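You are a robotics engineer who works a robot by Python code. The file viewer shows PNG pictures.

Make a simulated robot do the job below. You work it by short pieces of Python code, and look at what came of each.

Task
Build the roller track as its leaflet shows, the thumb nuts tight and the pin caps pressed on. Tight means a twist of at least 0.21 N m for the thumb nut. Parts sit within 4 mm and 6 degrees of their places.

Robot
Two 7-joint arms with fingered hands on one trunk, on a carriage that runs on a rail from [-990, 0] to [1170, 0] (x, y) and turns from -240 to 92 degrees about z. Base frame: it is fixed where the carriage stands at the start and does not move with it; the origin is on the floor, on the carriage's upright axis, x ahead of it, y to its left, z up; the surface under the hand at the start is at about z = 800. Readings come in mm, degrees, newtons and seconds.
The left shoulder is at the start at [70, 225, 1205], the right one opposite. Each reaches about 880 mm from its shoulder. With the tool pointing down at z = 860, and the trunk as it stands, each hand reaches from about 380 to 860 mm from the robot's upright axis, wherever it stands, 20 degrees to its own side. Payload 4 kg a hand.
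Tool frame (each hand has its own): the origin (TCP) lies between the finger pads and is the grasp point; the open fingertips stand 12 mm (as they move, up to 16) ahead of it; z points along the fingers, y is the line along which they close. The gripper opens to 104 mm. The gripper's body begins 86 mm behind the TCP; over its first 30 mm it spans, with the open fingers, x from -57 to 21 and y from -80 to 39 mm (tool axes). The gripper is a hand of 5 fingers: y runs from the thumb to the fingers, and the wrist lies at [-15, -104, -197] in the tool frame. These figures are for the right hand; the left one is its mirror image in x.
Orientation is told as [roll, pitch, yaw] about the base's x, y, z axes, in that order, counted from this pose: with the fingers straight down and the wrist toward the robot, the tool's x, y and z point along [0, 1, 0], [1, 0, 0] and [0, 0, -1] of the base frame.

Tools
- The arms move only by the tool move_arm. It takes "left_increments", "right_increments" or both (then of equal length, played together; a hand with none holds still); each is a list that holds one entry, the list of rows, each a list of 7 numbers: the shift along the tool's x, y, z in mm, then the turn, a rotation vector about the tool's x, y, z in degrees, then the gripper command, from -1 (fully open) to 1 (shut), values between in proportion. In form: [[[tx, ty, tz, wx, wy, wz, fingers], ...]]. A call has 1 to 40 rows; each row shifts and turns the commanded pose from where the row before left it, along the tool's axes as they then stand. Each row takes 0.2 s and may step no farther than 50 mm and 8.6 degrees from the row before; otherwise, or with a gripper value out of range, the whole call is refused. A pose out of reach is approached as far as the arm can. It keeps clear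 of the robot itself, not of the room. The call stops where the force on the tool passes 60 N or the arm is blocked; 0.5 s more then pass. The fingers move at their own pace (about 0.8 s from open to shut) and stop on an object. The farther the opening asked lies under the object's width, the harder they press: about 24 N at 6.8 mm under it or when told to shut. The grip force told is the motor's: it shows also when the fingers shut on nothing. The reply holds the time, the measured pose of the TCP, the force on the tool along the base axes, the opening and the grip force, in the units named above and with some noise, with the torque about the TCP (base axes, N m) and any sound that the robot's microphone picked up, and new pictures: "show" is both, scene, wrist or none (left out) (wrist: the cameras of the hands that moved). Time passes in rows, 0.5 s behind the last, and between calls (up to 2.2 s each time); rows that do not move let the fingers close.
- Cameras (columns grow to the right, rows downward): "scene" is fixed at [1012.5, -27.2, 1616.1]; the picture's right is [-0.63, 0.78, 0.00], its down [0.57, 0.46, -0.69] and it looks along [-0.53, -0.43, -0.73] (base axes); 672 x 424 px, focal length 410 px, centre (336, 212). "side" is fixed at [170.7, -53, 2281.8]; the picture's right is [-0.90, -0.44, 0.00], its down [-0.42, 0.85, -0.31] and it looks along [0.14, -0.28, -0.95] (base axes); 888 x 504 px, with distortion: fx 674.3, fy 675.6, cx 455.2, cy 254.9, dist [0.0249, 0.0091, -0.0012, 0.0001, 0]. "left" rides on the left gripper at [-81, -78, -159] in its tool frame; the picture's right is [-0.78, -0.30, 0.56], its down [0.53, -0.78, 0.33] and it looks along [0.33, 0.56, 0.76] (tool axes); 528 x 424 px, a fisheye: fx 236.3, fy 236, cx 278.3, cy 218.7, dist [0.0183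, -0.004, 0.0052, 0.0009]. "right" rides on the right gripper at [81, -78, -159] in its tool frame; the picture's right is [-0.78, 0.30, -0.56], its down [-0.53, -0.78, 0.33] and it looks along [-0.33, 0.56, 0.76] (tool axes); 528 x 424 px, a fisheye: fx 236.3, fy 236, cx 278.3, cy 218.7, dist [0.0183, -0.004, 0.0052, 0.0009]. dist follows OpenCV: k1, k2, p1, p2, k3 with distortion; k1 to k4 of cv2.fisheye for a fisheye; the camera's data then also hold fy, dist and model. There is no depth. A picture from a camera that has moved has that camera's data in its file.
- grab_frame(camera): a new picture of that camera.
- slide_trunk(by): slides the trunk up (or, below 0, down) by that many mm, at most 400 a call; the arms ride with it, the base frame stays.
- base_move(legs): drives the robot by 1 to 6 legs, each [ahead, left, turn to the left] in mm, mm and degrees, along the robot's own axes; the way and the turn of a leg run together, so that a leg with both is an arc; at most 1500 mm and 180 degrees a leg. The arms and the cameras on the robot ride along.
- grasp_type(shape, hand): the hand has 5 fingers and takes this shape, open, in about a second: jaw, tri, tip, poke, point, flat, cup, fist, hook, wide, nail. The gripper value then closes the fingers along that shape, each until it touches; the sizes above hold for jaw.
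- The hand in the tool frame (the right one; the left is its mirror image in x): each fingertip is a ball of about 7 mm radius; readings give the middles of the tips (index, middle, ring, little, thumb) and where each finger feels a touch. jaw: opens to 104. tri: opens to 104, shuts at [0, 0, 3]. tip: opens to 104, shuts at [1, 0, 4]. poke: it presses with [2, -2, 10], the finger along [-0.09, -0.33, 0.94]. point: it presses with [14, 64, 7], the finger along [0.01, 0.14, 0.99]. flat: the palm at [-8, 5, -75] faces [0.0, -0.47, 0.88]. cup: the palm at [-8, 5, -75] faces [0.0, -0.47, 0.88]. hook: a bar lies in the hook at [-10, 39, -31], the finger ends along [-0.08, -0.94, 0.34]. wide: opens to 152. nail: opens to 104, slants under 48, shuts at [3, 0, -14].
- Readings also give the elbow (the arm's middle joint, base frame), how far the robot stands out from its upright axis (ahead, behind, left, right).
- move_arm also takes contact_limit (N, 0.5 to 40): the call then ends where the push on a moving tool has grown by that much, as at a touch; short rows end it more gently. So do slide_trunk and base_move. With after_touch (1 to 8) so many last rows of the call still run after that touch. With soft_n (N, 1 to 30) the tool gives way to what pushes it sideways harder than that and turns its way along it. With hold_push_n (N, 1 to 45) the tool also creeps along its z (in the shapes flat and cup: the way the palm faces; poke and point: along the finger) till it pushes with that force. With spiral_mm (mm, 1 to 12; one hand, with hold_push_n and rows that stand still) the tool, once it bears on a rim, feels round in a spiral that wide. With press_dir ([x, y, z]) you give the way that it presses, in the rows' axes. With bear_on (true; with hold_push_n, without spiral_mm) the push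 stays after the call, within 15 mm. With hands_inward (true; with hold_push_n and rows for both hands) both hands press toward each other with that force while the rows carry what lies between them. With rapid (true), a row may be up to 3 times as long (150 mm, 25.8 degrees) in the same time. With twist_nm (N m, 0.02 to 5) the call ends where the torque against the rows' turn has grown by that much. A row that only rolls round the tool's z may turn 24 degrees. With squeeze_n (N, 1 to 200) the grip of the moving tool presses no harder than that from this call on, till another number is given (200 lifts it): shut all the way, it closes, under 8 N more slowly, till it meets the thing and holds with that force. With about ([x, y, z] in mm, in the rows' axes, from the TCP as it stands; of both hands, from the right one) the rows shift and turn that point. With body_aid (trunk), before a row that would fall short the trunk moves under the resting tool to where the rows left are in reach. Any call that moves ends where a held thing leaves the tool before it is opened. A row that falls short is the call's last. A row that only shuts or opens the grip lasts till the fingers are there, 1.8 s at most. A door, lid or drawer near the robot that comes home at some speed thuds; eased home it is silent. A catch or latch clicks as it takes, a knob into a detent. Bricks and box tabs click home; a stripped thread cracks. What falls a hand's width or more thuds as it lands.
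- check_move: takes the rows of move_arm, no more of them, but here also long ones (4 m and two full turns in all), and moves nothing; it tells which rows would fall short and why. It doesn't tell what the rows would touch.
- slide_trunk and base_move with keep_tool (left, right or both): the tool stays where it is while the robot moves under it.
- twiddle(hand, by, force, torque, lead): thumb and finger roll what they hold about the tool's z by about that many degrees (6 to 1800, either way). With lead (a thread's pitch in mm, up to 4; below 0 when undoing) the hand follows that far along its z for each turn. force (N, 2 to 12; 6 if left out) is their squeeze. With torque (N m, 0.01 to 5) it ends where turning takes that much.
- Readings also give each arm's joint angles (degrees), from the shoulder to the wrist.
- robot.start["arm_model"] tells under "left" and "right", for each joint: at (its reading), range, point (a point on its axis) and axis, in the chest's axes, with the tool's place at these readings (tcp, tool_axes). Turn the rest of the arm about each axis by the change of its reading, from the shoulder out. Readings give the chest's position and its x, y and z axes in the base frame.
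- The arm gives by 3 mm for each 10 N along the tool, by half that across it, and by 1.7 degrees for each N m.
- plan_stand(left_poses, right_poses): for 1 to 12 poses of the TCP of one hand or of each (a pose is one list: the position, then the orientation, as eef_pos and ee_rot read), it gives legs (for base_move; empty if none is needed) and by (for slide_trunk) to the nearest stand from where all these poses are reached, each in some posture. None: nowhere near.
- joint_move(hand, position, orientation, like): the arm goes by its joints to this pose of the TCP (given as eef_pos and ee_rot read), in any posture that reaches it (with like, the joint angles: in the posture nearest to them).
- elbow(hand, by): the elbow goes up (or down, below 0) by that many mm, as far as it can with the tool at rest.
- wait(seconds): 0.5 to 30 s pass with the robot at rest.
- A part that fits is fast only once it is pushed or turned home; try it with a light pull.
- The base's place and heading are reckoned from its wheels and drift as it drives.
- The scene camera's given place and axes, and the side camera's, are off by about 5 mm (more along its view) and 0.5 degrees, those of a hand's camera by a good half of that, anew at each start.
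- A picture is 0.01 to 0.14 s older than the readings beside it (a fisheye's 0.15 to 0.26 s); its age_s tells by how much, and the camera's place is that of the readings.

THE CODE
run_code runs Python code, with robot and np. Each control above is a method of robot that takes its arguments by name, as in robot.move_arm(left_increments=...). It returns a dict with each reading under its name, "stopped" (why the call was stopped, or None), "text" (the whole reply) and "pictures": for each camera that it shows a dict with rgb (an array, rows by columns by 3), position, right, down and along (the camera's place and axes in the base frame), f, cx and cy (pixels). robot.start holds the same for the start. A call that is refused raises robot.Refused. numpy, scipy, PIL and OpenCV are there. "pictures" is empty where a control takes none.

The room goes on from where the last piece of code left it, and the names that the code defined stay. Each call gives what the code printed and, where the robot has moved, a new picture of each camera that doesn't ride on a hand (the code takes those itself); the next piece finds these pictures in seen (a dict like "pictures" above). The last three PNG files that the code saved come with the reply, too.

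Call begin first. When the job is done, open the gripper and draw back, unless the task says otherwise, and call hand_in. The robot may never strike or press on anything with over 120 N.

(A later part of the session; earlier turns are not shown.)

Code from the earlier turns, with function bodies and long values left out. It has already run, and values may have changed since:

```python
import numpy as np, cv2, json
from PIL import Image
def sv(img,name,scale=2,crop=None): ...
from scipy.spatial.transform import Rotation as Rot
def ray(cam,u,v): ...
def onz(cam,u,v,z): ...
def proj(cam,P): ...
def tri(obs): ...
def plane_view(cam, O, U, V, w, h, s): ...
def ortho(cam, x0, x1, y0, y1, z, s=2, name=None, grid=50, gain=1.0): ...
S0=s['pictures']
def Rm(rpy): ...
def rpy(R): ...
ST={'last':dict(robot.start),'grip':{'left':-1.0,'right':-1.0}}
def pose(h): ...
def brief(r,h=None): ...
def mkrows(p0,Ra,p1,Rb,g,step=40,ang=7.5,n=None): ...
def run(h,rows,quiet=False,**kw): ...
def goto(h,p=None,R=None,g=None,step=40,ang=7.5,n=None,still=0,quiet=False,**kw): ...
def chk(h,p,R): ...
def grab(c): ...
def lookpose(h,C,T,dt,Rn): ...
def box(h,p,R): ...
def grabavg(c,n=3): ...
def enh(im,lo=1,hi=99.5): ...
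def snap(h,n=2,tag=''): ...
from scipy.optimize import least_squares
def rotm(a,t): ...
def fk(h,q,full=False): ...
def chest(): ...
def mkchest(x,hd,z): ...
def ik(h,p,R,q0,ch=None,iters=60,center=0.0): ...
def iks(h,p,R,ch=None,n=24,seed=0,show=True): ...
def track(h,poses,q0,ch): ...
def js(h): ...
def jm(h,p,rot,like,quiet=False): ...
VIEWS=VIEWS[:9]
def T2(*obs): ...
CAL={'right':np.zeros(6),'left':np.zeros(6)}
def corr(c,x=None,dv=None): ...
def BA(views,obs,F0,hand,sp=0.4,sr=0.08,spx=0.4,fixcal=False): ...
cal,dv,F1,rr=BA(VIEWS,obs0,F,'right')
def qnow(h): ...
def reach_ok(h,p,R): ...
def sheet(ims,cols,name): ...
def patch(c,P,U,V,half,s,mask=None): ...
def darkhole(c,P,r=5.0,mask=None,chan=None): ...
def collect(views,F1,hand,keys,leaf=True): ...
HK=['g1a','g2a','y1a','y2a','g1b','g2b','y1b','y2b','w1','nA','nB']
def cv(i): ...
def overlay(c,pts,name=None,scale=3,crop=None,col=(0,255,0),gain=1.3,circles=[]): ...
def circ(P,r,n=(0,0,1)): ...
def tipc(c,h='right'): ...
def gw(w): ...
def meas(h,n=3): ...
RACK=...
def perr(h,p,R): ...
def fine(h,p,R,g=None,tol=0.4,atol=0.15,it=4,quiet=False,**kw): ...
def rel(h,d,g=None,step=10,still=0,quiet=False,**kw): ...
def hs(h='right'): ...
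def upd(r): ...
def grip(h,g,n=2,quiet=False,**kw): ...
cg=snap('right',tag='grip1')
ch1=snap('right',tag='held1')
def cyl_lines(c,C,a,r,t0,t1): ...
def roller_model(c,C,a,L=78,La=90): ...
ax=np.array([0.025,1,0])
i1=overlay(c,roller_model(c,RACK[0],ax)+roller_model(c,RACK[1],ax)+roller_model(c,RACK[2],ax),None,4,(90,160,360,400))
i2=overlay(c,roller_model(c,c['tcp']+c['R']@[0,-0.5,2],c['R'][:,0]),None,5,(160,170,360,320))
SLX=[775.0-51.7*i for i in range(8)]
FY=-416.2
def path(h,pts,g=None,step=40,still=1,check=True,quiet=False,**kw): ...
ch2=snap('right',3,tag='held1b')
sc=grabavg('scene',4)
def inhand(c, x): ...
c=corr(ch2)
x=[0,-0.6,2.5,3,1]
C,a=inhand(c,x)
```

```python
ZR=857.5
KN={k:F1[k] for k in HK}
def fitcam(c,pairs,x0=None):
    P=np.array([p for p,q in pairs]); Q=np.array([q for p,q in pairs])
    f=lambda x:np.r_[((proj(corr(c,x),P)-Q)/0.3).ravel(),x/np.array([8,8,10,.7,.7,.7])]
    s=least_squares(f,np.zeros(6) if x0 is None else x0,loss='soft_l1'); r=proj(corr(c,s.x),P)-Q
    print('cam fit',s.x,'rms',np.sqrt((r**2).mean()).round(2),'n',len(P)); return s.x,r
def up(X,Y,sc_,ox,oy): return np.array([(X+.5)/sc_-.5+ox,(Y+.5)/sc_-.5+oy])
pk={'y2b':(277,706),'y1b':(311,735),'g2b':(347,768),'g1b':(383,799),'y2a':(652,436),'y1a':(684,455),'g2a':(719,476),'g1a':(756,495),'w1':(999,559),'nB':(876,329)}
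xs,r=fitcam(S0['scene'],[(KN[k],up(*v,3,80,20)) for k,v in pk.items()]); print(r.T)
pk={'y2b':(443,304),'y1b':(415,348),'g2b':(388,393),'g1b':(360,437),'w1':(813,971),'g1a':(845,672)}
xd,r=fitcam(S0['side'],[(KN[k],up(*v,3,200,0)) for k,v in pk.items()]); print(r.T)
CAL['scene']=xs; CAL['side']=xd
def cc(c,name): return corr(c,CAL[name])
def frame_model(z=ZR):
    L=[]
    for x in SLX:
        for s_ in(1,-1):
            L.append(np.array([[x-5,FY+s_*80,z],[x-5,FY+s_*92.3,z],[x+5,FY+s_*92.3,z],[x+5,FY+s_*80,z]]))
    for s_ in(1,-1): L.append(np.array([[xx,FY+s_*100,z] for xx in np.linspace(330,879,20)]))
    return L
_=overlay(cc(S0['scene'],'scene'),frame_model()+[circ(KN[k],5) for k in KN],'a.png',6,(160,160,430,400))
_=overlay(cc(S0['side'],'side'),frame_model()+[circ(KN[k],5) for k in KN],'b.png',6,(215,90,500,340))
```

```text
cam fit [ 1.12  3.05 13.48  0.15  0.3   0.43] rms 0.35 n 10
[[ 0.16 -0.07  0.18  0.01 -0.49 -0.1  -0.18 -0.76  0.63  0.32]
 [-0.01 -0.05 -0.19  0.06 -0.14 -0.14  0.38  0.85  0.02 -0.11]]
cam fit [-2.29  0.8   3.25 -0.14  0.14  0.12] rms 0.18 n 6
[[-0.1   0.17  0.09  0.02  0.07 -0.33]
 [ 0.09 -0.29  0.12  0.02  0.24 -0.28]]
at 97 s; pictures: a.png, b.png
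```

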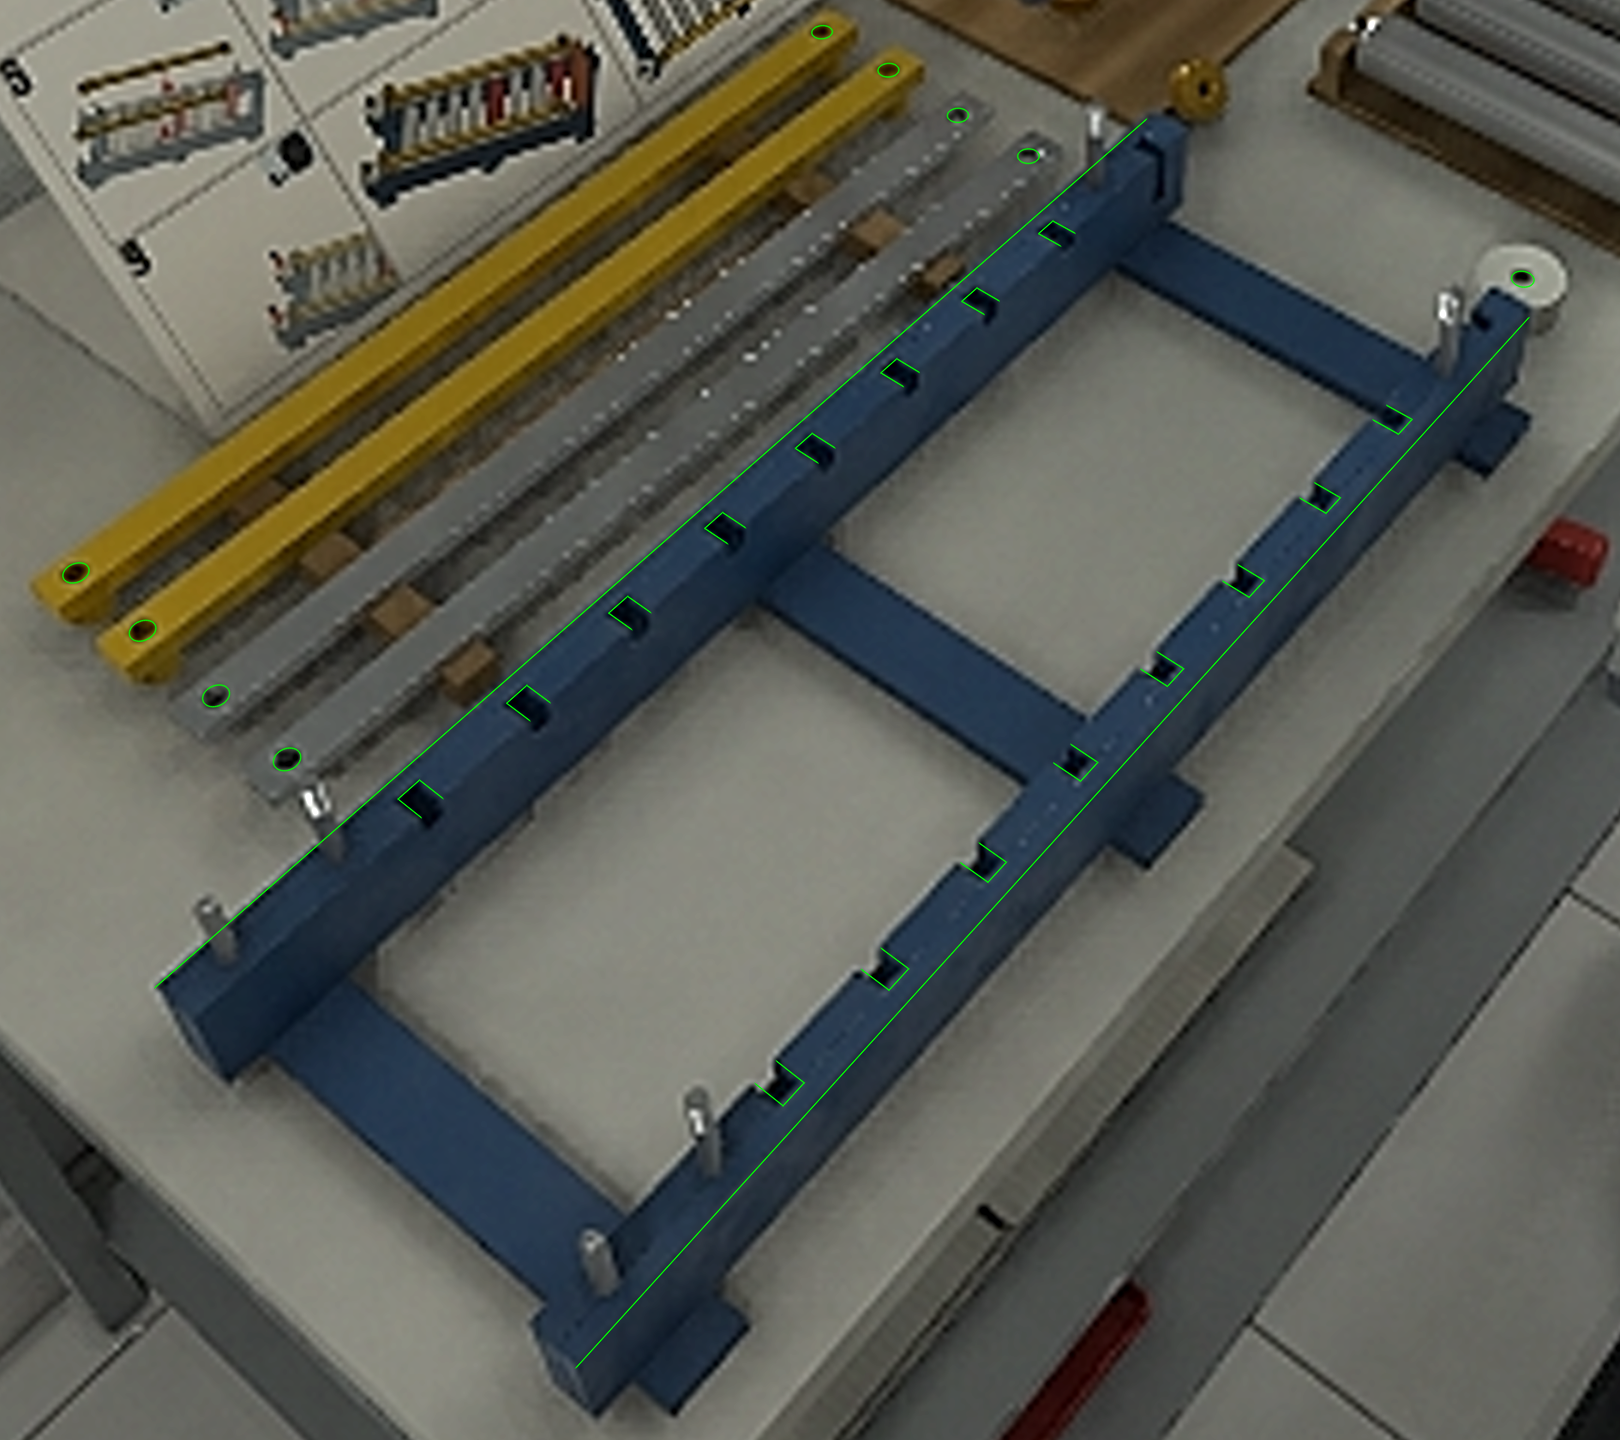

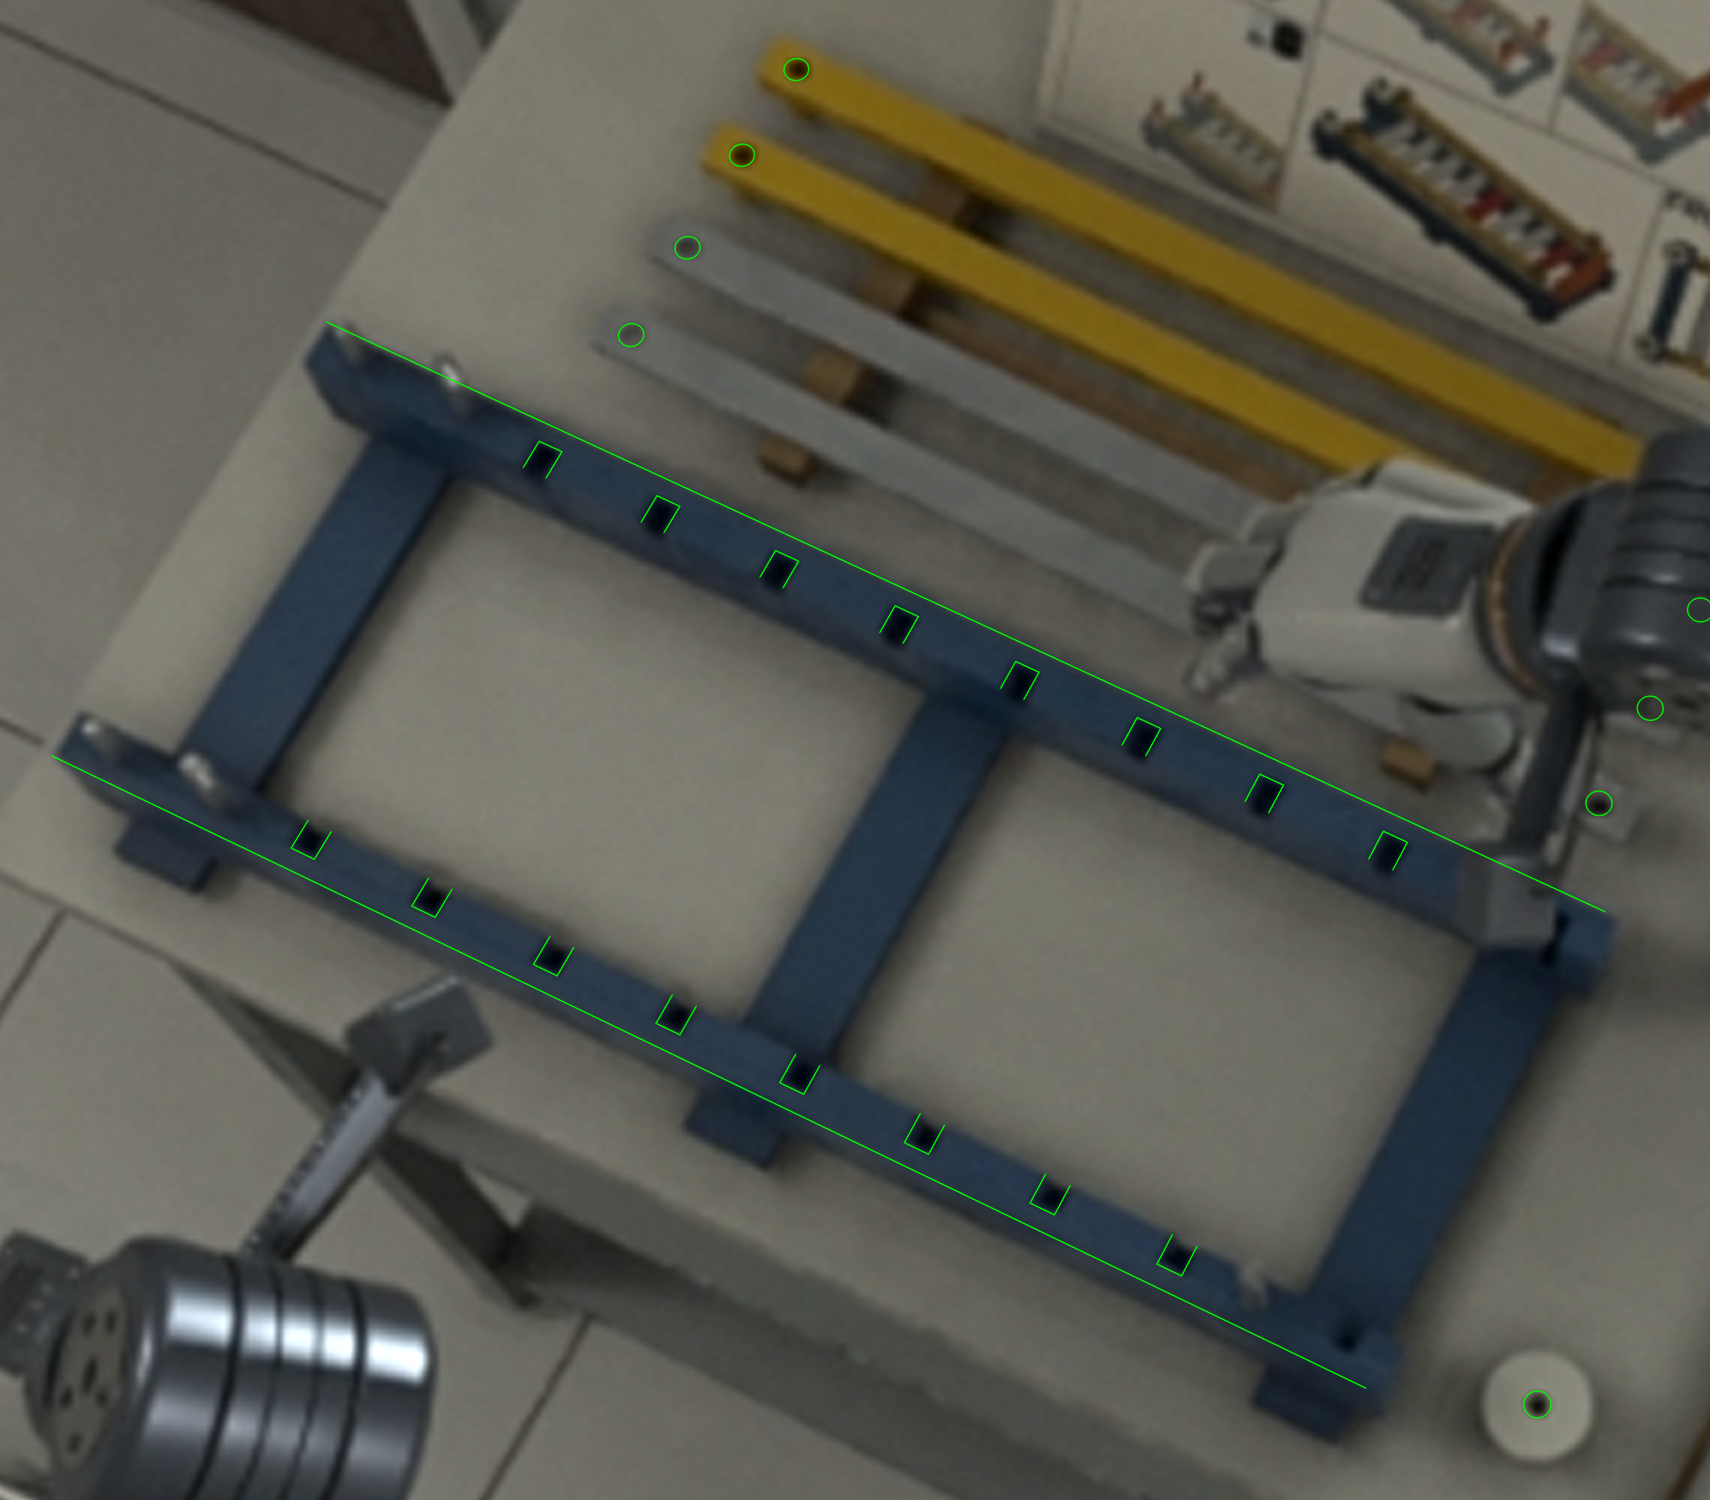

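```python
def step(h,d,w=(0,0,0),still=1,g=None,**kw):
    p0,Ra=pose(h); g=ST['grip'][h] if g is None else g
    rows=[[*map(float,Ra.T@np.array(d,float)),*map(float,Ra.T@np.array(w,float)),float(g)]]+[[0,0,0,0,0,0,float(g)]]*still
    return run(h,rows,True,**kw)
pa,Ra_=pose('right')
for d in [(0,0,0),(0,0,0),(1,0,0),(1,0,0),(1,0,0),(-1,0,0),(-1,0,0),(-1,0,0),(0,1,0),(0,1,0),(0,-1,0),(0,-1,0),(0,0,1),(0,0,1),(0,0,-1),(0,0,-1),(0,0,0)]:
    r=step('right',d); p1,R1=pose('right'); print(d,p1-pa,np.degrees(Rot.from_matrix(R1@Ra_.T).as_rotvec()),r['right_joint angles'],r['chest position'][2])
```

```text
(0, 0, 0) [ 0.   0.  -0.1] [0. 0. 0.] [65.2, 2.1, -76.9, 80.7, 63.9, -59.6, -0.5] 1206.4
(0, 0, 0) [ 0.1  0.  -0.1] [0. 0. 0.] [65.2, 2.1, -76.9, 80.7, 63.9, -59.6, -0.5] 1206.4
(1, 0, 0) [ 1.8 -1.6  0.1] [0. 0. 0.] [65.2, 2.0, -76.9, 80.3, 64.0, -59.5, -0.8] 1206.4
(1, 0, 0) [ 1.7 -2.   0. ] [0. 0. 0.] [65.2, 1.8, -76.8, 80.2, 64.0, -59.6, -0.7] 1206.4
(1, 0, 0) [ 2.9 -0.6  1.6] [0. 0. 0.] [65.2, 1.6, -76.9, 80.1, 63.9, -59.6, -0.6] 1206.4
(-1, 0, 0) [ 2.1  0.  -0.3] [0. 0. 0.] [65.3, 1.8, -76.8, 80.1, 64.0, -59.6, -0.7] 1206.4
(-1, 0, 0) [ 1.3 -0.5 -0.9] [0. 0. 0.] [65.2, 2.0, -76.8, 80.4, 63.9, -59.6, -0.7] 1206.4
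(-1, 0, 0) [-1.  -1.6 -0.8] [0. 0. 0.] [65.2, 2.1, -76.8, 80.5, 64.0, -59.6, -0.8] 1206.4
(0, 1, 0) [ 0.5 -0.3  0. ] [0. 0. 0.] [65.1, 2.1, -76.9, 80.6, 63.8, -59.6, -0.6] 1206.4
(0, 1, 0) [ 0.8  0.2 -0.4] [0. 0. 0.] [65.1, 2.0, -76.9, 80.8, 63.6, -59.6, -0.3] 1206.4
(0, -1, 0) [-0.2  1.2 -1.4] [0. 0. 0.] [65.1, 2.2, -76.9, 80.8, 63.7, -59.7, -0.4] 1206.4
(0, -1, 0) [ 0.6  0.  -0.9] [0. 0. 0.] [65.1, 2.1, -76.8, 80.6, 63.9, -59.7, -0.6] 1206.4
(0, 0, 1) [-0.2  0.9  1.4] [0. 0. 0.] [65.3, 2.0, -76.7, 80.6, 63.9, -59.8, -0.6] 1206.4
(0, 0, 1) [0.6 0.9 2.5] [0. 0. 0.] [65.3, 2.1, -76.7, 80.8, 63.9, -59.8, -0.4] 1206.4
(0, 0, -1) [-0.6  0.5  1.2] [0. 0. 0.] [65.2, 2.2, -76.7, 80.8, 63.9, -59.8, -0.6] 1206.4
(0, 0, -1) [-0.9 -0.1  1.2] [0. 0. 0.] [65.1, 2.2, -76.7, 80.8, 63.9, -59.7, -0.6] 1206.4
(0, 0, 0) [-0.8  0.1  1.2] [0. 0. 0.] [65.1, 2.2, -76.7, 80.8, 63.9, -59.7, -0.6] 1206.4
at 106 s; pictures: scene, side
```

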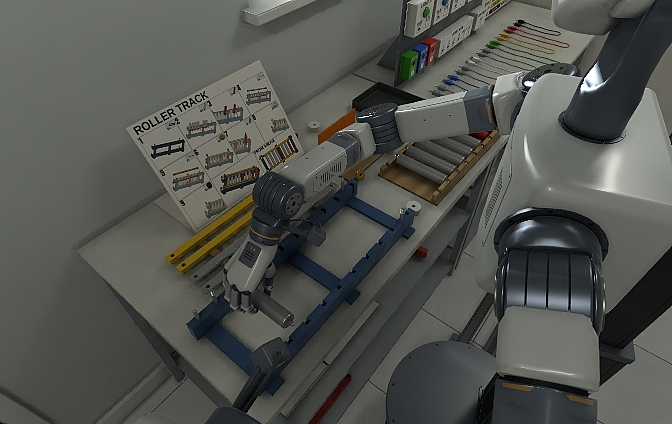

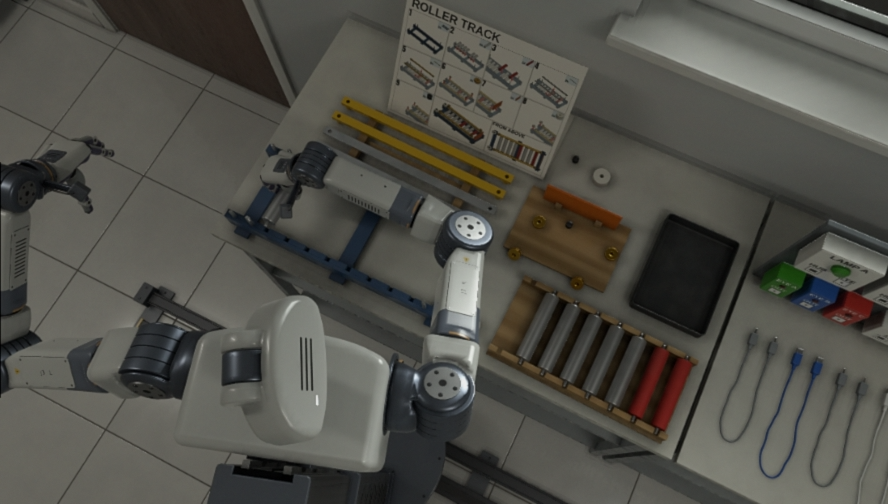

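```python
def shift(a,b):
    a=a.astype(np.float32); b=b.astype(np.float32)
    if a.ndim==3: a=a.mean(2); b=b.mean(2)
    W=np.eye(2,3,dtype=np.float32)
    cc_,W=cv2.findTransformECC(a,b,W,cv2.MOTION_TRANSLATION,(cv2.TERM_CRITERIA_EPS|cv2.TERM_CRITERIA_COUNT,100,1e-6),None,3)
    return W[:,2],cc_
c0=corr(dict(grabavg('right',2),hand='right')); pa,_=pose('right')
def pt(c): 
    q=dict(c0); q['rgb']=c['rgb']; return patch(q,[697,FY+88,ZR],[1,0,0],[0,1,0],34,2)[0]
ref=pt(c0); cmd=np.zeros(3)
for d in [(0,0,0),(1,0,0),(1,0,0),(-1,0,0),(-1,0,0),(0,1,0),(0,-1,0),(0.1,0,0),(-0.1,0,0),(0.3,0,0),(-0.3,0,0)]:
    r=step('right',d,still=2); cmd+=d; c=grabavg('right',2); s_,q_=shift(ref,pt(c))
    print(cmd,'read',pose('right')[0]-pa,'cam',c['position']-(c0['position']-corr(dict(c,hand='right'))['position']+c['position']),'seen',-s_/2)
```

```text
[0. 0. 0.] read [ 0.2 -0.3 -0.8] cam [-0.8  -0.1  -0.69] seen [0.04 0.02]
[1. 0. 0.] read [ 1.  -0.3 -1.6] cam [-0.01  1.21  0.3 ] seen [0.91 0.48]
[2. 0. 0.] read [ 2.6 -1.  -0.7] cam [ 2.6   0.91 -0.29] seen [2.51 0.34]
[1. 0. 0.] read [ 1.9  0.  -1.5] cam [-0.7   0.41 -1.5 ] seen [1.24 0.24]
[0. 0. 0.] read [ 1.4 -0.5 -0.3] cam [-1.12  1.21 -0.5 ] seen [ 0.57 -0.33]
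[0. 1. 0.] read [ 0.6 -0.4 -2.7] cam [-0.3   1.41 -0.49] seen [0.28 1.37]
[0. 0. 0.] read [-0.3 -0.6 -1.2] cam [-0.5  -0.6  -0.71] seen [ 0.26 -0.09]
[0.1 0.  0. ] read [-0.2 -0.5 -0.9] cam [-0.41 -0.4  -0.5 ] seen [ 0.35 -0.22]
[0. 0. 0.] read [-0.2 -0.4 -1. ] cam [-0.41 -0.4  -0.6 ] seen [ 0.4  -0.17]
[0.3 0.  0. ] read [ 1.  -1.9 -1. ] cam [ 1.09  0.81 -0.39] seen [1.26 0.4 ]
[0. 0. 0.] read [ 1.1 -1.8 -1. ] cam [ 1.09  0.81 -0.4 ] seen [1.29 0.38]
at 114 s; pictures: scene, side
```

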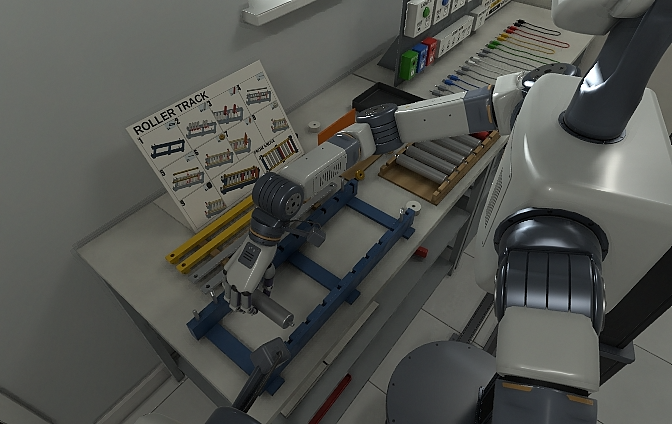

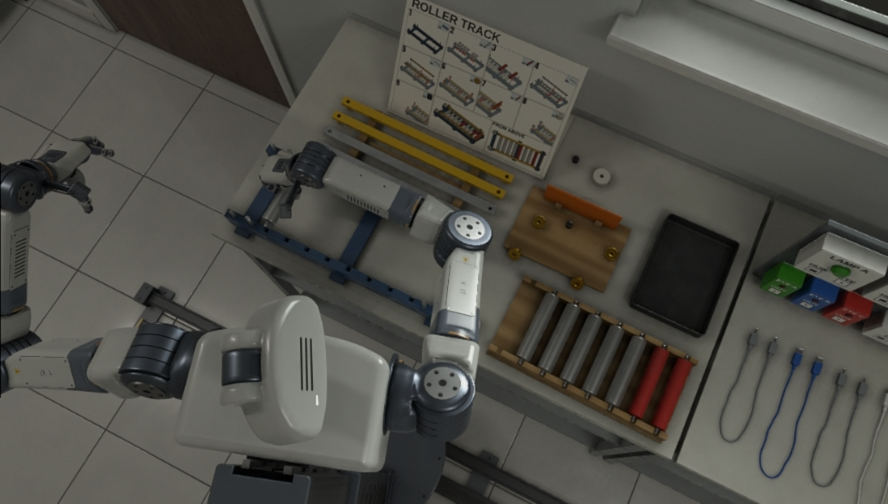

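```python
MOUNT={}
def mount_from(views):
    ps=[v['R'].T@(v['position']-v['tcp']) for v in views]; Bs=[v['R'].T@np.array([v['right'],v['down'],v['along']]).T for v in views]
    print(np.mean(ps,0),np.std(ps,0)); return np.mean(ps,0),Rot.from_matrix(np.array(Bs)).mean().as_matrix()
MOUNT['right']=mount_from([v for v in VIEWS if v['hand']=='right'])
EST={}
def rawpose(h):
    L=ST['last']; return np.array(L[h+'_eef_pos'],float),Rm(L[h+'_ee_rot'])
def reset(h): p,R=rawpose(h); EST[h]=dict(p=p,R=R,v=0.5,va=0.02)
def pose(h): return EST[h]['p'].copy(),EST[h]['R'].copy()
def fuse(h,rows,r,free):
    E=EST[h]; dist=0
    for w in rows:
        E['p']=E['p']+E['R']@np.array(w[:3]); E['R']=E['R']@Rot.from_rotvec(np.radians(w[3:6])).as_matrix(); dist+=np.linalg.norm(w[:3])+3*np.linalg.norm(w[3:6])
    pm,Rr_=rawpose(h); e=pm-E['p']; a=Rot.from_matrix(Rr_@E['R'].T).as_rotvec()
    if r.get('stopped') or not free or np.linalg.norm(e)>5 or np.degrees(np.linalg.norm(a))>1.5: reset(h); return
    if dist<0.2: return
    E['v']+=(0.003*dist)**2+0.005; E['va']+=(0.0003*dist)**2+0.0003
    if np.linalg.norm(ST['last'][h+'_force'])>4.5: return
    K=E['v']/(E['v']+0.5); E['p']=E['p']+K*e; E['v']*=1-K
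    K=E['va']/(E['va']+0.02); E['R']=Rot.from_rotvec(K*a).as_matrix()@E['R']; E['va']*=1-K
def run(h,rows,quiet=False,**kw):
    r=None
    for i in range(0,len(rows),40):
        r=upd(robot.move_arm(**{h+'_increments':[rows[i:i+40]]},**kw))
        fuse(h,rows[i:i+40],r,not any(k in kw for k in('hold_push_n','soft_n','spiral_mm','about')))
        if r.get('stopped'): break
    ST['grip'][h]=rows[-1][6]
    if not quiet: brief(r,h)
    return r
_jm=jm
def jm(h,p,rot,like,quiet=False):
    r=_jm(h,p,rot,like,quiet); rot=np.array(rot,float); R=Rm(rot) if rot.shape==(3,) else rot
    EST[h]=dict(p=np.array(p,float),R=R,v=0.2,va=0.01)
    if r.get('stopped') or np.linalg.norm(rawpose(h)[0]-p)>4: reset(h)
    return r
reset('left'); reset('right')
def snap(h,n=2,tag='',keep=False):
    c=grabavg(h,n); c['hand']=h; c['tcp'],c['R']=pose(h); c['tag']=tag
    if h in MOUNT:
        c['position']=c['tcp']+c['R']@MOUNT[h][0]; c['right'],c['down'],c['along']=(c['R']@MOUNT[h][1]).T
    if keep: VIEWS.append(c)
    return corr(c)
def settle(h,n=4):
    for i in range(n):
        step(h,(0,0,1.5*(-1)**i),still=0)
settle('right',6); print(EST['right']['p'],rpy(EST['right']['R']))
def edgefit(c,curves,x0,sig,rng=(3,2,1.5),minG=4,valid=None,show=None):
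    # curves(x)-> list of (Nx3 polylines); returns fitted x
    x=np.array(x0,float); img=cv2.GaussianBlur(c['rgb'].astype(np.float32),(0,0),0.5)
    for R_ in rng:
        cur=curves(x); q=np.concatenate([proj(c,k) for k in cur]); tn=np.concatenate([np.gradient(proj(c,k),axis=0) for k in cur])
        tn/=np.linalg.norm(tn,axis=1)[:,None]+1e-9; n=np.c_[-tn[:,1],tn[:,0]]
        ts=np.arange(-R_-0.5,R_+0.51,0.25); G=0
        for o in(-1,0,1):
            S=(q[:,None]+n[:,None]*ts[None,:,None]+o*tn[:,None]).astype(np.float32); G=G+cv2.remap(img,S[...,0],S[...,1],cv2.INTER_CUBIC)/3
        D=np.linalg.norm(G[:,4:]-G[:,:-4],axis=2); tt=ts[2:-2]; j=D.argmax(1); good=(D.max(1)>minG)&(j>0)&(j<len(tt)-1)
        jj=np.clip(j,1,len(tt)-2); ar=np.arange(len(j)); a,b,d=D[ar,jj-1],D[ar,jj],D[ar,jj+1]
        off=tt[jj]+0.25*np.clip((a-d)/(2*(a-2*b+d)-1e-9),-1,1); tgt=q+n*off[:,None]
        if valid is not None: good&=valid(q)
        w=np.minimum(b/20,1)*good
        f=lambda z:np.r_[w*((np.concatenate([proj(c,k) for k in curves(z)])-tgt)*n).sum(1)/0.25,(z-np.array(x0))/np.array(sig)]
        s=least_squares(f,x,loss='cauchy'); x=s.x
    res=((np.concatenate([proj(c,k) for k in curves(x)])-tgt)*n).sum(1)[good]
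    try: sd=np.sqrt(np.diag(np.linalg.inv(s.jac.T@s.jac)))
    except Exception: sd=None
    return x,dict(n=int(good.sum()),N=len(good),med=float(np.median(np.abs(res))) if good.any() else 9,sd=sd)
def roller_curves(c,x):
    C,a=inhand(c,x); L=cyl_lines(c,C,a,16,12,74)[:2]+cyl_lines(c,C,a,4,80,88)[:2]
    L=[L[0],L[1],L[2][::4],L[3][::4]]
    d=c['position']-(C+a*77); d-=a*(d@a); e1=d/np.linalg.norm(d); e2=np.cross(a,e1)
    for lo,hi in((25,70),(-70,-25)):
        t=np.radians(np.linspace(lo,hi,8))[:,None]; L.append(C+a*78+14.5*(np.cos(t)*e1+np.sin(t)*e2))
    return L
c=snap('right',3); x,info=edgefit(c,lambda x:roller_curves(c,x),[0,1,2,3,0],[3,3,0.7,3,0.7]); print(x,info)
C,a=inhand(c,x); print(C,a,C+a*86,C-a*86)
sc=cc(grabavg('scene',3),'scene')
i1=overlay(c,roller_model(c,C,a,78,90.5)+frame_model(),None,5,(150,160,360,320))
i2=overlay(sc,roller_model(sc,C,a,78,90.5)+frame_model(),None,10,(230,280,310,360))
sheet([i1,i2],2,'a.png')
```

```text
[  80.98  -78.38 -158.88] [0.92 0.83 0.8 ]
[ 764.7  -415.55  900.53] [ 0.2 -0.2  2.7]
[ 0.77  0.81  0.84  1.5  -3.28] {'n': 59, 'N': 66, 'med': 0.13185669590258073, 'sd': array([0.33, 0.53, 0.95, 0.64, 1.18])}
[ 765.47 -414.75  899.7 ] [-0.02  1.    0.06] [ 763.65 -328.92  904.92] [ 767.29 -500.57  894.48]
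at 118 s; pictures: scene, side
```

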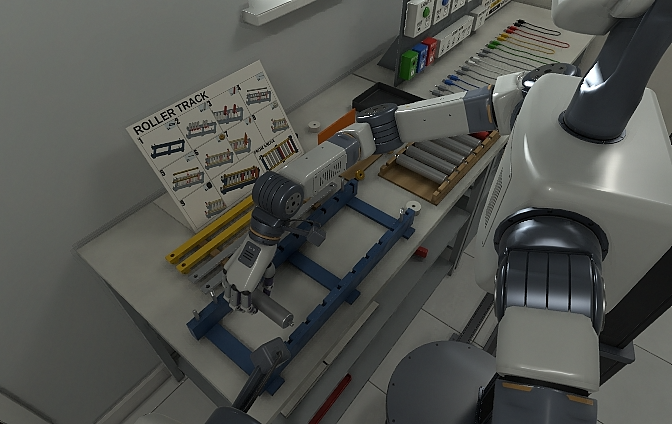

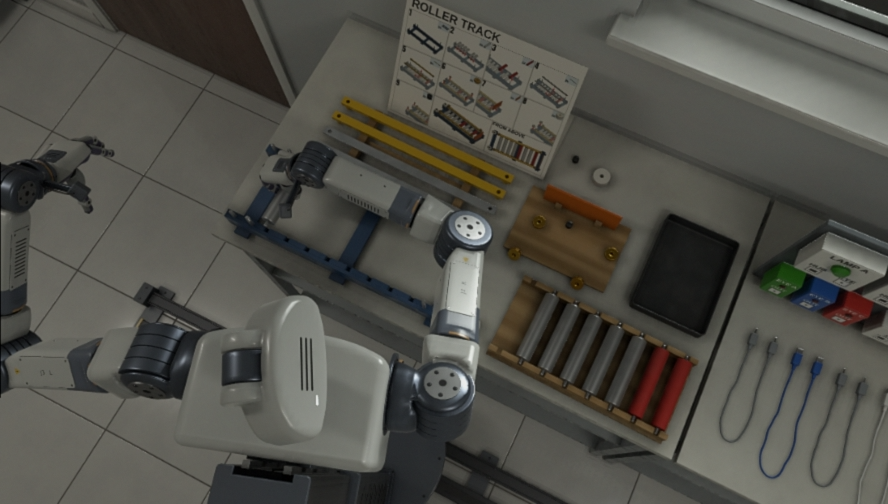

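```python
def sheet(ims,cols,name,maxs=1700):
    h=max(i.shape[0] for i in ims); w=max(i.shape[1] for i in ims); rows=(len(ims)+cols-1)//cols
    S=np.zeros((rows*h,cols*w,3),np.uint8)
    for n,i in enumerate(ims): S[n//cols*h:n//cols*h+i.shape[0],n%cols*w:n%cols*w+i.shape[1]]=i
    k=maxs/max(S.shape[:2])
    if k<1: S=cv2.resize(S,None,fx=k,fy=k,interpolation=cv2.INTER_AREA)
    Image.fromarray(S).save(name)
C2,a2=inhand(c,[0.7,1,1.5,3,0])
i3=overlay(sc,roller_model(sc,C2,a2,78,90.5)+frame_model(),None,10,(230,280,310,360))
i4=overlay(c,roller_model(c,C2,a2,78,90.5)+frame_model(),None,5,(150,160,360,320))
sheet([i1,i2,i4,i3],2,'a.png')
```

```text
at 118 s; pictures: a.png
```

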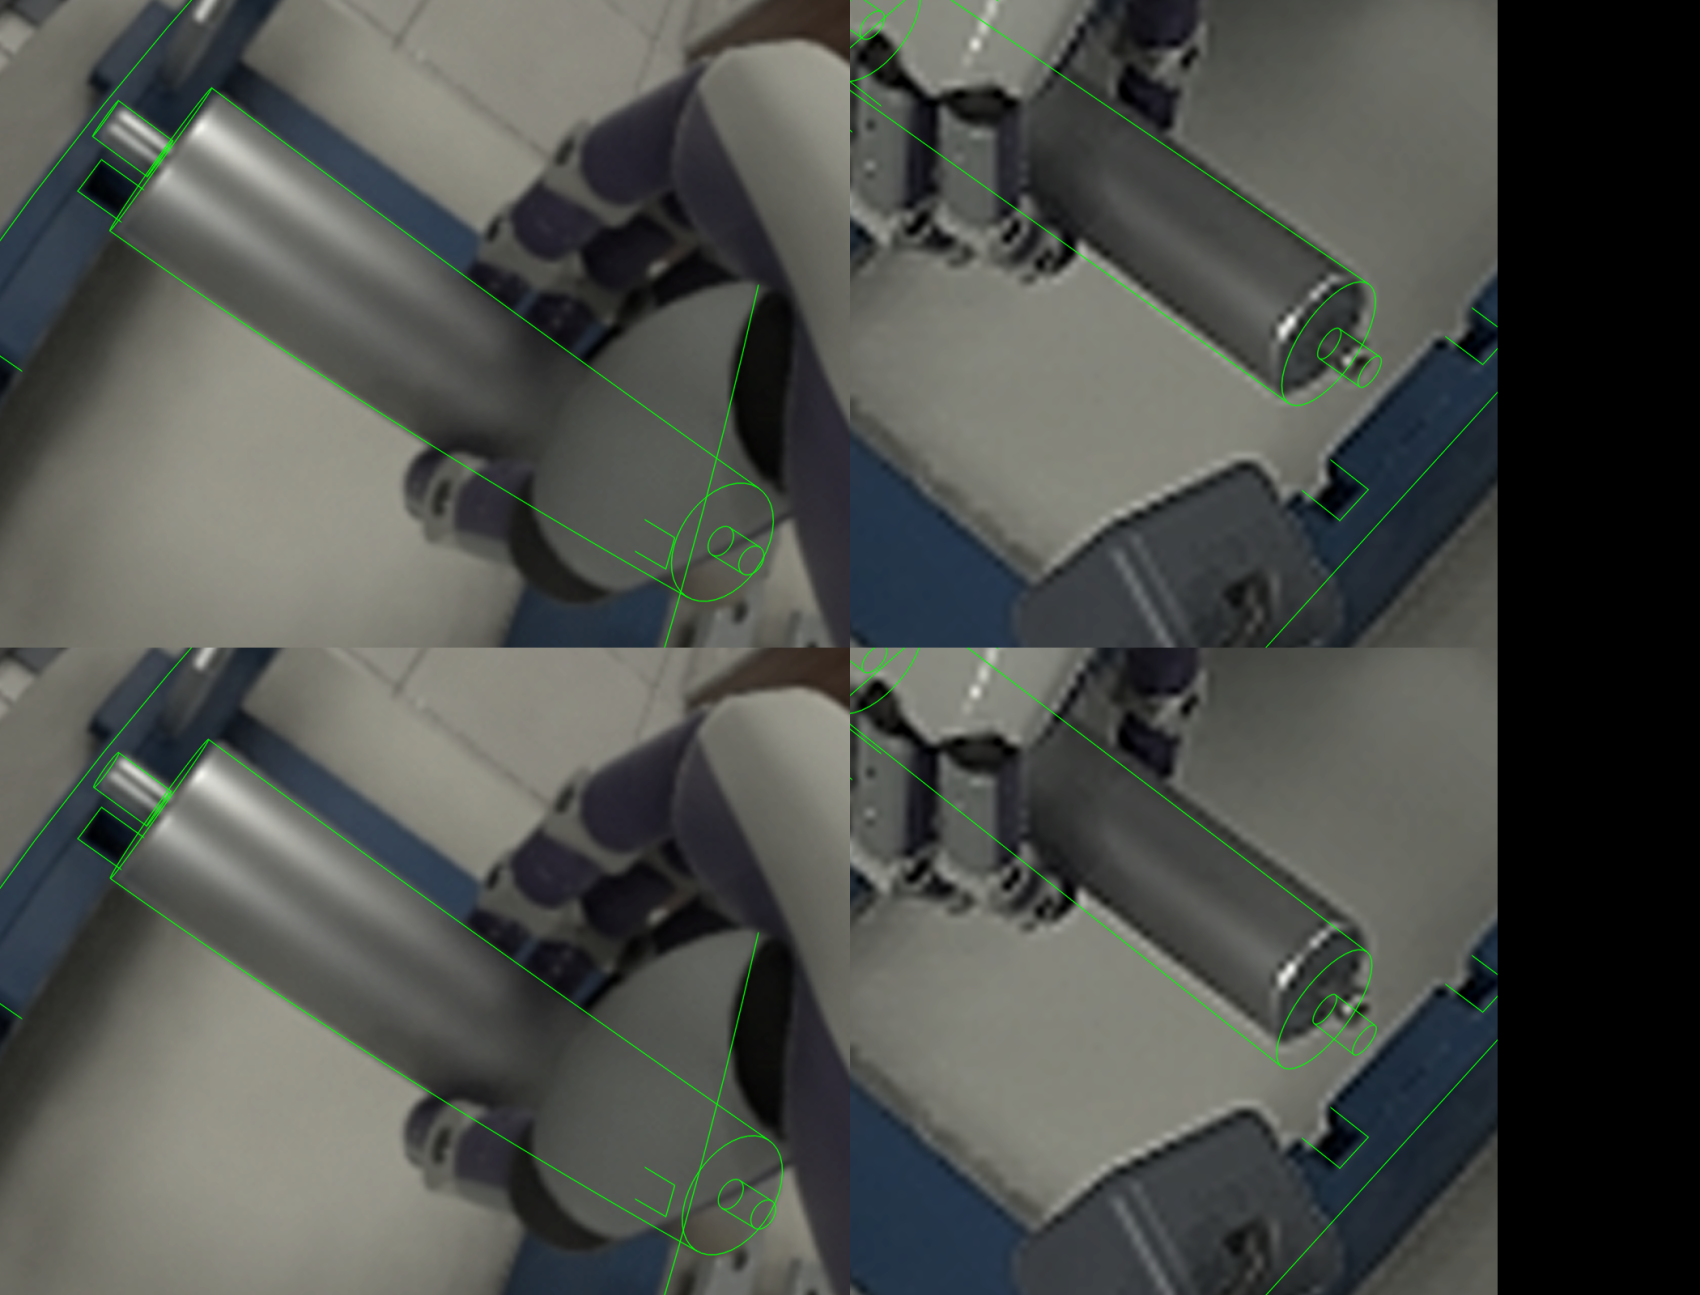

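```python
def edgefit2(imgs,fn,x0,sig,rng=(3,2,1.5),minG=4,extra=None,prior=None):
    # fn(x)-> list of (img index, Nx2 polyline)
    x=np.array(x0,float); prior=x.copy() if prior is None else np.array(prior,float); I=[cv2.GaussianBlur(i.astype(np.float32),(0,0),0.5) for i in imgs]
    for R_ in rng:
        cur=fn(x); q=np.concatenate([k for i,k in cur]); idx=np.concatenate([[i]*len(k) for i,k in cur]); tn=np.concatenate([np.gradient(k,axis=0) for i,k in cur])
        tn/=np.linalg.norm(tn,axis=1)[:,None]+1e-9; n=np.c_[-tn[:,1],tn[:,0]]
        ts=np.arange(-R_-0.5,R_+0.51,0.25); G=np.zeros((len(q),len(ts),3))
        for o in(-0.7,0,0.7):
            S=(q[:,None]+n[:,None]*ts[None,:,None]+o*tn[:,None]).astype(np.float32)
            for i in set(idx): G[idx==i]+=cv2.remap(I[i],S[idx==i][...,0],S[idx==i][...,1],cv2.INTER_CUBIC)/3
        D=np.linalg.norm(G[:,4:]-G[:,:-4],axis=2); tt=ts[2:-2]; j=D.argmax(1); good=(D.max(1)>minG)&(j>0)&(j<len(tt)-1)
        jj=np.clip(j,1,len(tt)-2); ar=np.arange(len(j)); a,b,d=D[ar,jj-1],D[ar,jj],D[ar,jj+1]
        off=tt[jj]+0.25*np.clip((a-d)/(2*(a-2*b+d)-1e-9),-1,1); tgt=q+n*off[:,None]
        w=np.minimum(b/20,1)*good
        f=lambda z:np.r_[w*((np.concatenate([k for i,k in fn(z)])-tgt)*n).sum(1)/0.25,(z-prior)/np.array(sig),extra(z) if extra else []]
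        s=least_squares(f,x,loss='cauchy'); x=s.x
    res=((np.concatenate([k for i,k in fn(x)])-tgt)*n).sum(1)
    try: sd=np.sqrt(np.diag(np.linalg.inv(s.jac.T@s.jac)))
    except Exception: sd=None
    return x,dict(n=[(int(good[idx==i].sum()),int((idx==i).sum())) for i in sorted(set(idx))],med=round(float(np.median(np.abs(res[good]))),2) if good.any() else 9,sd=sd)
def seg(a,b,n): return np.linspace(np.array(a,float),np.array(b,float),n)
def scene_edges():
    L=[seg([400,FY-100,ZR],[790,FY-100,ZR],30)]
    for x in SLX[:7]: L.append(seg([x-42,FY+80,ZR],[x-10,FY+80,ZR],4))
    for x in SLX:
        L.append(seg([x+5,FY+83,ZR],[x+5,FY+90,ZR],3)); L.append(seg([x-3,FY+92.3,ZR],[x+3,FY+92.3,ZR],3))
        L.append(seg([x+5,FY-83,ZR],[x+5,FY-90,ZR],3)); L.append(seg([x-3,FY-92.3,ZR],[x+3,FY-92.3,ZR],3))
        L.append(seg([x-5,FY-83,ZR],[x-5,FY-90,ZR],3))
    return L
SE=scene_edges(); s0=S0['scene']
hp=[]
for k in HK:
    o=darkhole(cc(s0,'scene'),KN[k],5)
    if o is not None and np.linalg.norm(o[0]-KN[k])<3: hp.append((KN[k],proj(cc(s0,'scene'),o[0])))
HP=np.array([a for a,b in hp]); HQ=np.array([b for a,b in hp]); print(len(hp))
def fnc(x):
    c_=corr(s0,x); return [(0,proj(c_,k)) for k in SE]
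xs,info=edgefit2([s0['rgb']],fnc,CAL['scene'],[8,8,10,.7,.7,.7],rng=(1.5,1.2,1),extra=lambda z:((proj(corr(s0,z),HP)-HQ)/0.2).ravel(),prior=np.zeros(6)); print(xs,info)
print((proj(corr(s0,xs),HP)-HQ).T); CAL['scene']=xs
def roller_fit(c,sc,x0=(0.5,0.8,1,2,-2)):
    def fn(x):
        C,a=inhand(c,x); out=[(0,proj(c,k)) for k in roller_curves(c,x)]
        if sc is not None: out+=[(1,proj(sc,k)) for k in cyl_lines(sc,C,a,16,30,73)[:2]]
        return out
    return edgefit2([c['rgb']]+([sc['rgb']] if sc is not None else []),fn,x0,[3,2,1.5,3,4],rng=(3.5,2,1.5))
sc=cc(grabavg('scene',3),'scene'); x,info=roller_fit(c,sc); print(x,info)
C,a=inhand(c,x); print(C,a,C+a*86,C-a*86)
i1=overlay(c,roller_model(c,C,a,78,90.5)+frame_model(),None,5,(150,160,360,320))
i2=overlay(sc,roller_model(sc,C,a,78,90.5)+frame_model(),None,10,(240,280,315,360))
sheet([i1,i2],2,'a.png')
```

```text
10
[10.09  3.35 14.52  0.13 -0.15  0.73] {'n': [(177, 178)], 'med': 0.14, 'sd': array([1.4 , 1.27, 0.7 , 0.07, 0.08, 0.05])}
[[-0.27 -0.09 -0.15  0.03 -0.36  0.02 -0.03  0.17  0.18  0.18]
 [ 0.2  -0.06  0.02  0.1   0.38 -0.02  0.57  0.52 -0.24 -0.08]]
[ 0.3  -1.63 -3.02  2.58 -1.58] {'n': [(59, 66), (40, 40)], 'med': 0.16, 'sd': array([0.17, 0.28, 0.49, 0.29, 0.52])}
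[ 763.05 -415.35  903.55] [-0.    1.    0.03] [ 762.86 -329.39  906.23] [ 763.23 -501.3   900.86]
at 118 s; pictures: a.png
```

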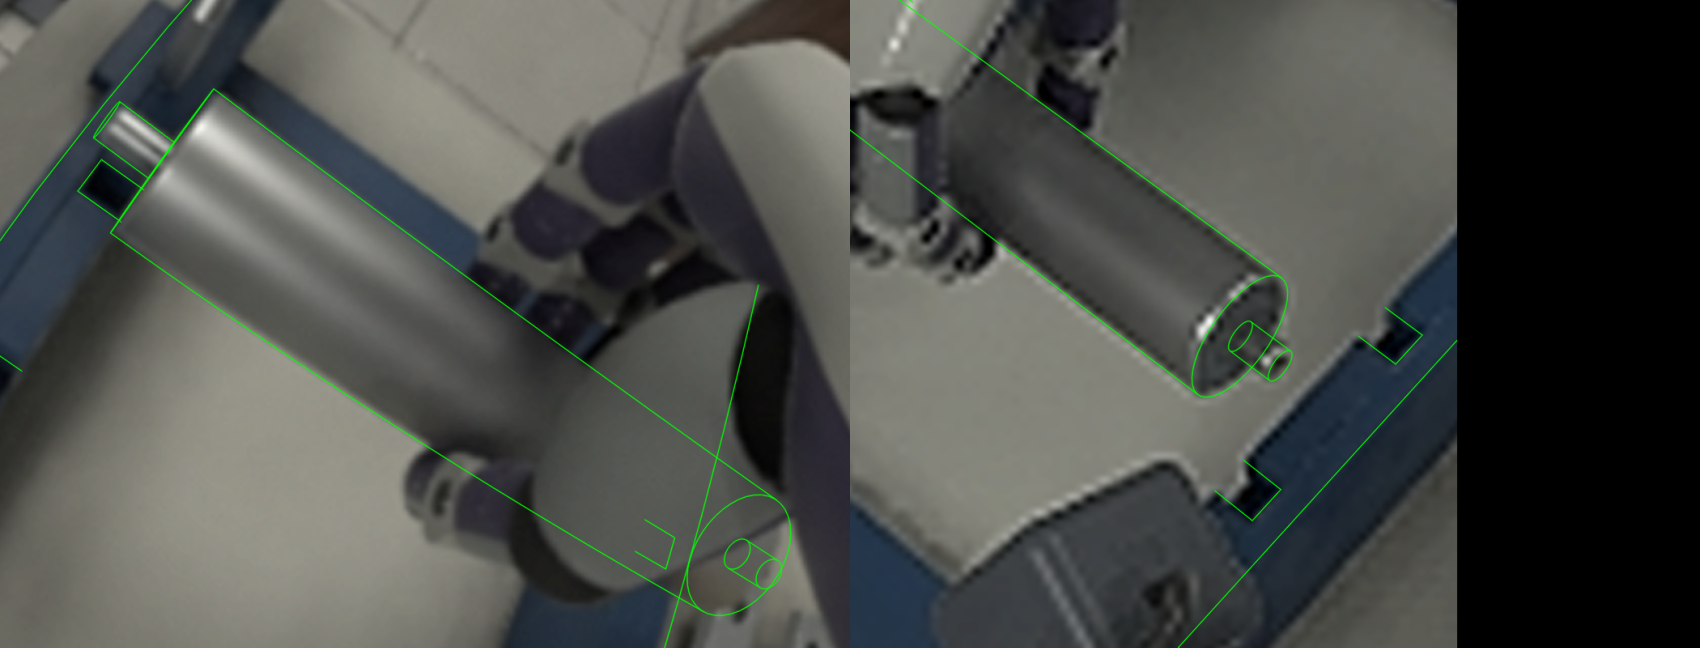

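```python
def place_pose(x,Cw,aw=(0,1,0),Rn=None):
    a=np.array([1,np.tan(np.radians(x[3])),np.tan(np.radians(x[4]))]); a/=np.linalg.norm(a)
    Rn=Rm([0,0,0]) if Rn is None else Rn; b=Rn@a; aw=np.array(aw,float)
    ax=np.cross(b,aw); R=Rot.from_rotvec(ax/max(np.linalg.norm(ax),1e-9)*np.arctan2(np.linalg.norm(ax),b@aw)).as_matrix()@Rn
    return np.array(Cw,float)-R@np.array(x[:3]),R
def roller_fit(c,sc,x0=(0.5,0,0,2,-2),far=True):
    def fn(x):
        C,a=inhand(c,x); out=[(0,proj(c,k)) for k in roller_curves(c,x)]
        if far:
            t=np.radians(np.linspace(-95,-10,14))[:,None]; d=c['position']-C; d-=a*(d@a); e1=d/np.linalg.norm(d); e2=np.cross(a,e1)
            if e2@c['R'][:,1]<0: e2=-e2
            out.append((0,proj(c,C-a*77+15.5*(np.cos(t)*e1+np.sin(t)*e2))))
        if sc is not None: out+=[(1,proj(sc,k)) for k in cyl_lines(sc,C,a,16,30,73)[:2]]
        return out
    return edgefit2([c['rgb']]+([sc['rgb']] if sc is not None else []),fn,x0,[3,2,2,3,4],rng=(3.5,2,1.5))
x=np.array([0.5,-0.3,-0.5,2.0,-3.0])
p,R=place_pose(x,[SLX[0],FY,866])
goto('right',p,R,step=8,still=2,contact_limit=4)
def rshow(c,sc,x,name='a.png'):
    C,a=inhand(c,x); print('x',x,'near',C+a*86,'far',C-a*86)
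    i1=overlay(c,roller_model(c,C,a,78,90.5)+frame_model(),None,4,(150,160,360,320))
    q=proj(sc,C+a*50).astype(int); i2=overlay(sc,roller_model(sc,C,a,78,90.5)+frame_model(),None,10,(q[0]-34,q[1]-32,q[0]+36,q[1]+32))
    sheet([i1,i2],2,name)
c=snap('right',3); sc=cc(grabavg('scene',3),'scene')
x1,info=roller_fit(c,None); print(x1,info)
x,info=roller_fit(c,sc); print(x,info); rshow(c,sc,x)
```

```text
right t 119.7 p [776.1, -417.0, 864.8] r [-3.0, 0.0, 2.3] F [-0.2, 0.5, -0.2] T [-0.05, 0.0, 0.01] w 24.1 g 14.2
[ 0.04 -0.19  0.1   3.94  3.35] {'n': [(66, 80)], 'med': 0.12, 'sd': array([0.14, 0.14, 0.32, 0.14, 0.3 ])}
[ 0.09 -1.42 -2.03  3.02  2.15] {'n': [(69, 80), (35, 40)], 'med': 0.19, 'sd': array([0.08, 0.11, 0.3 , 0.13, 0.35])}
x [ 0.09 -1.42 -2.03  3.02  2.15] near [ 775.48 -330.98  859.72] far [ 772.57 -502.26  875.13]
at 120 s; pictures: scene, side, a.png
```

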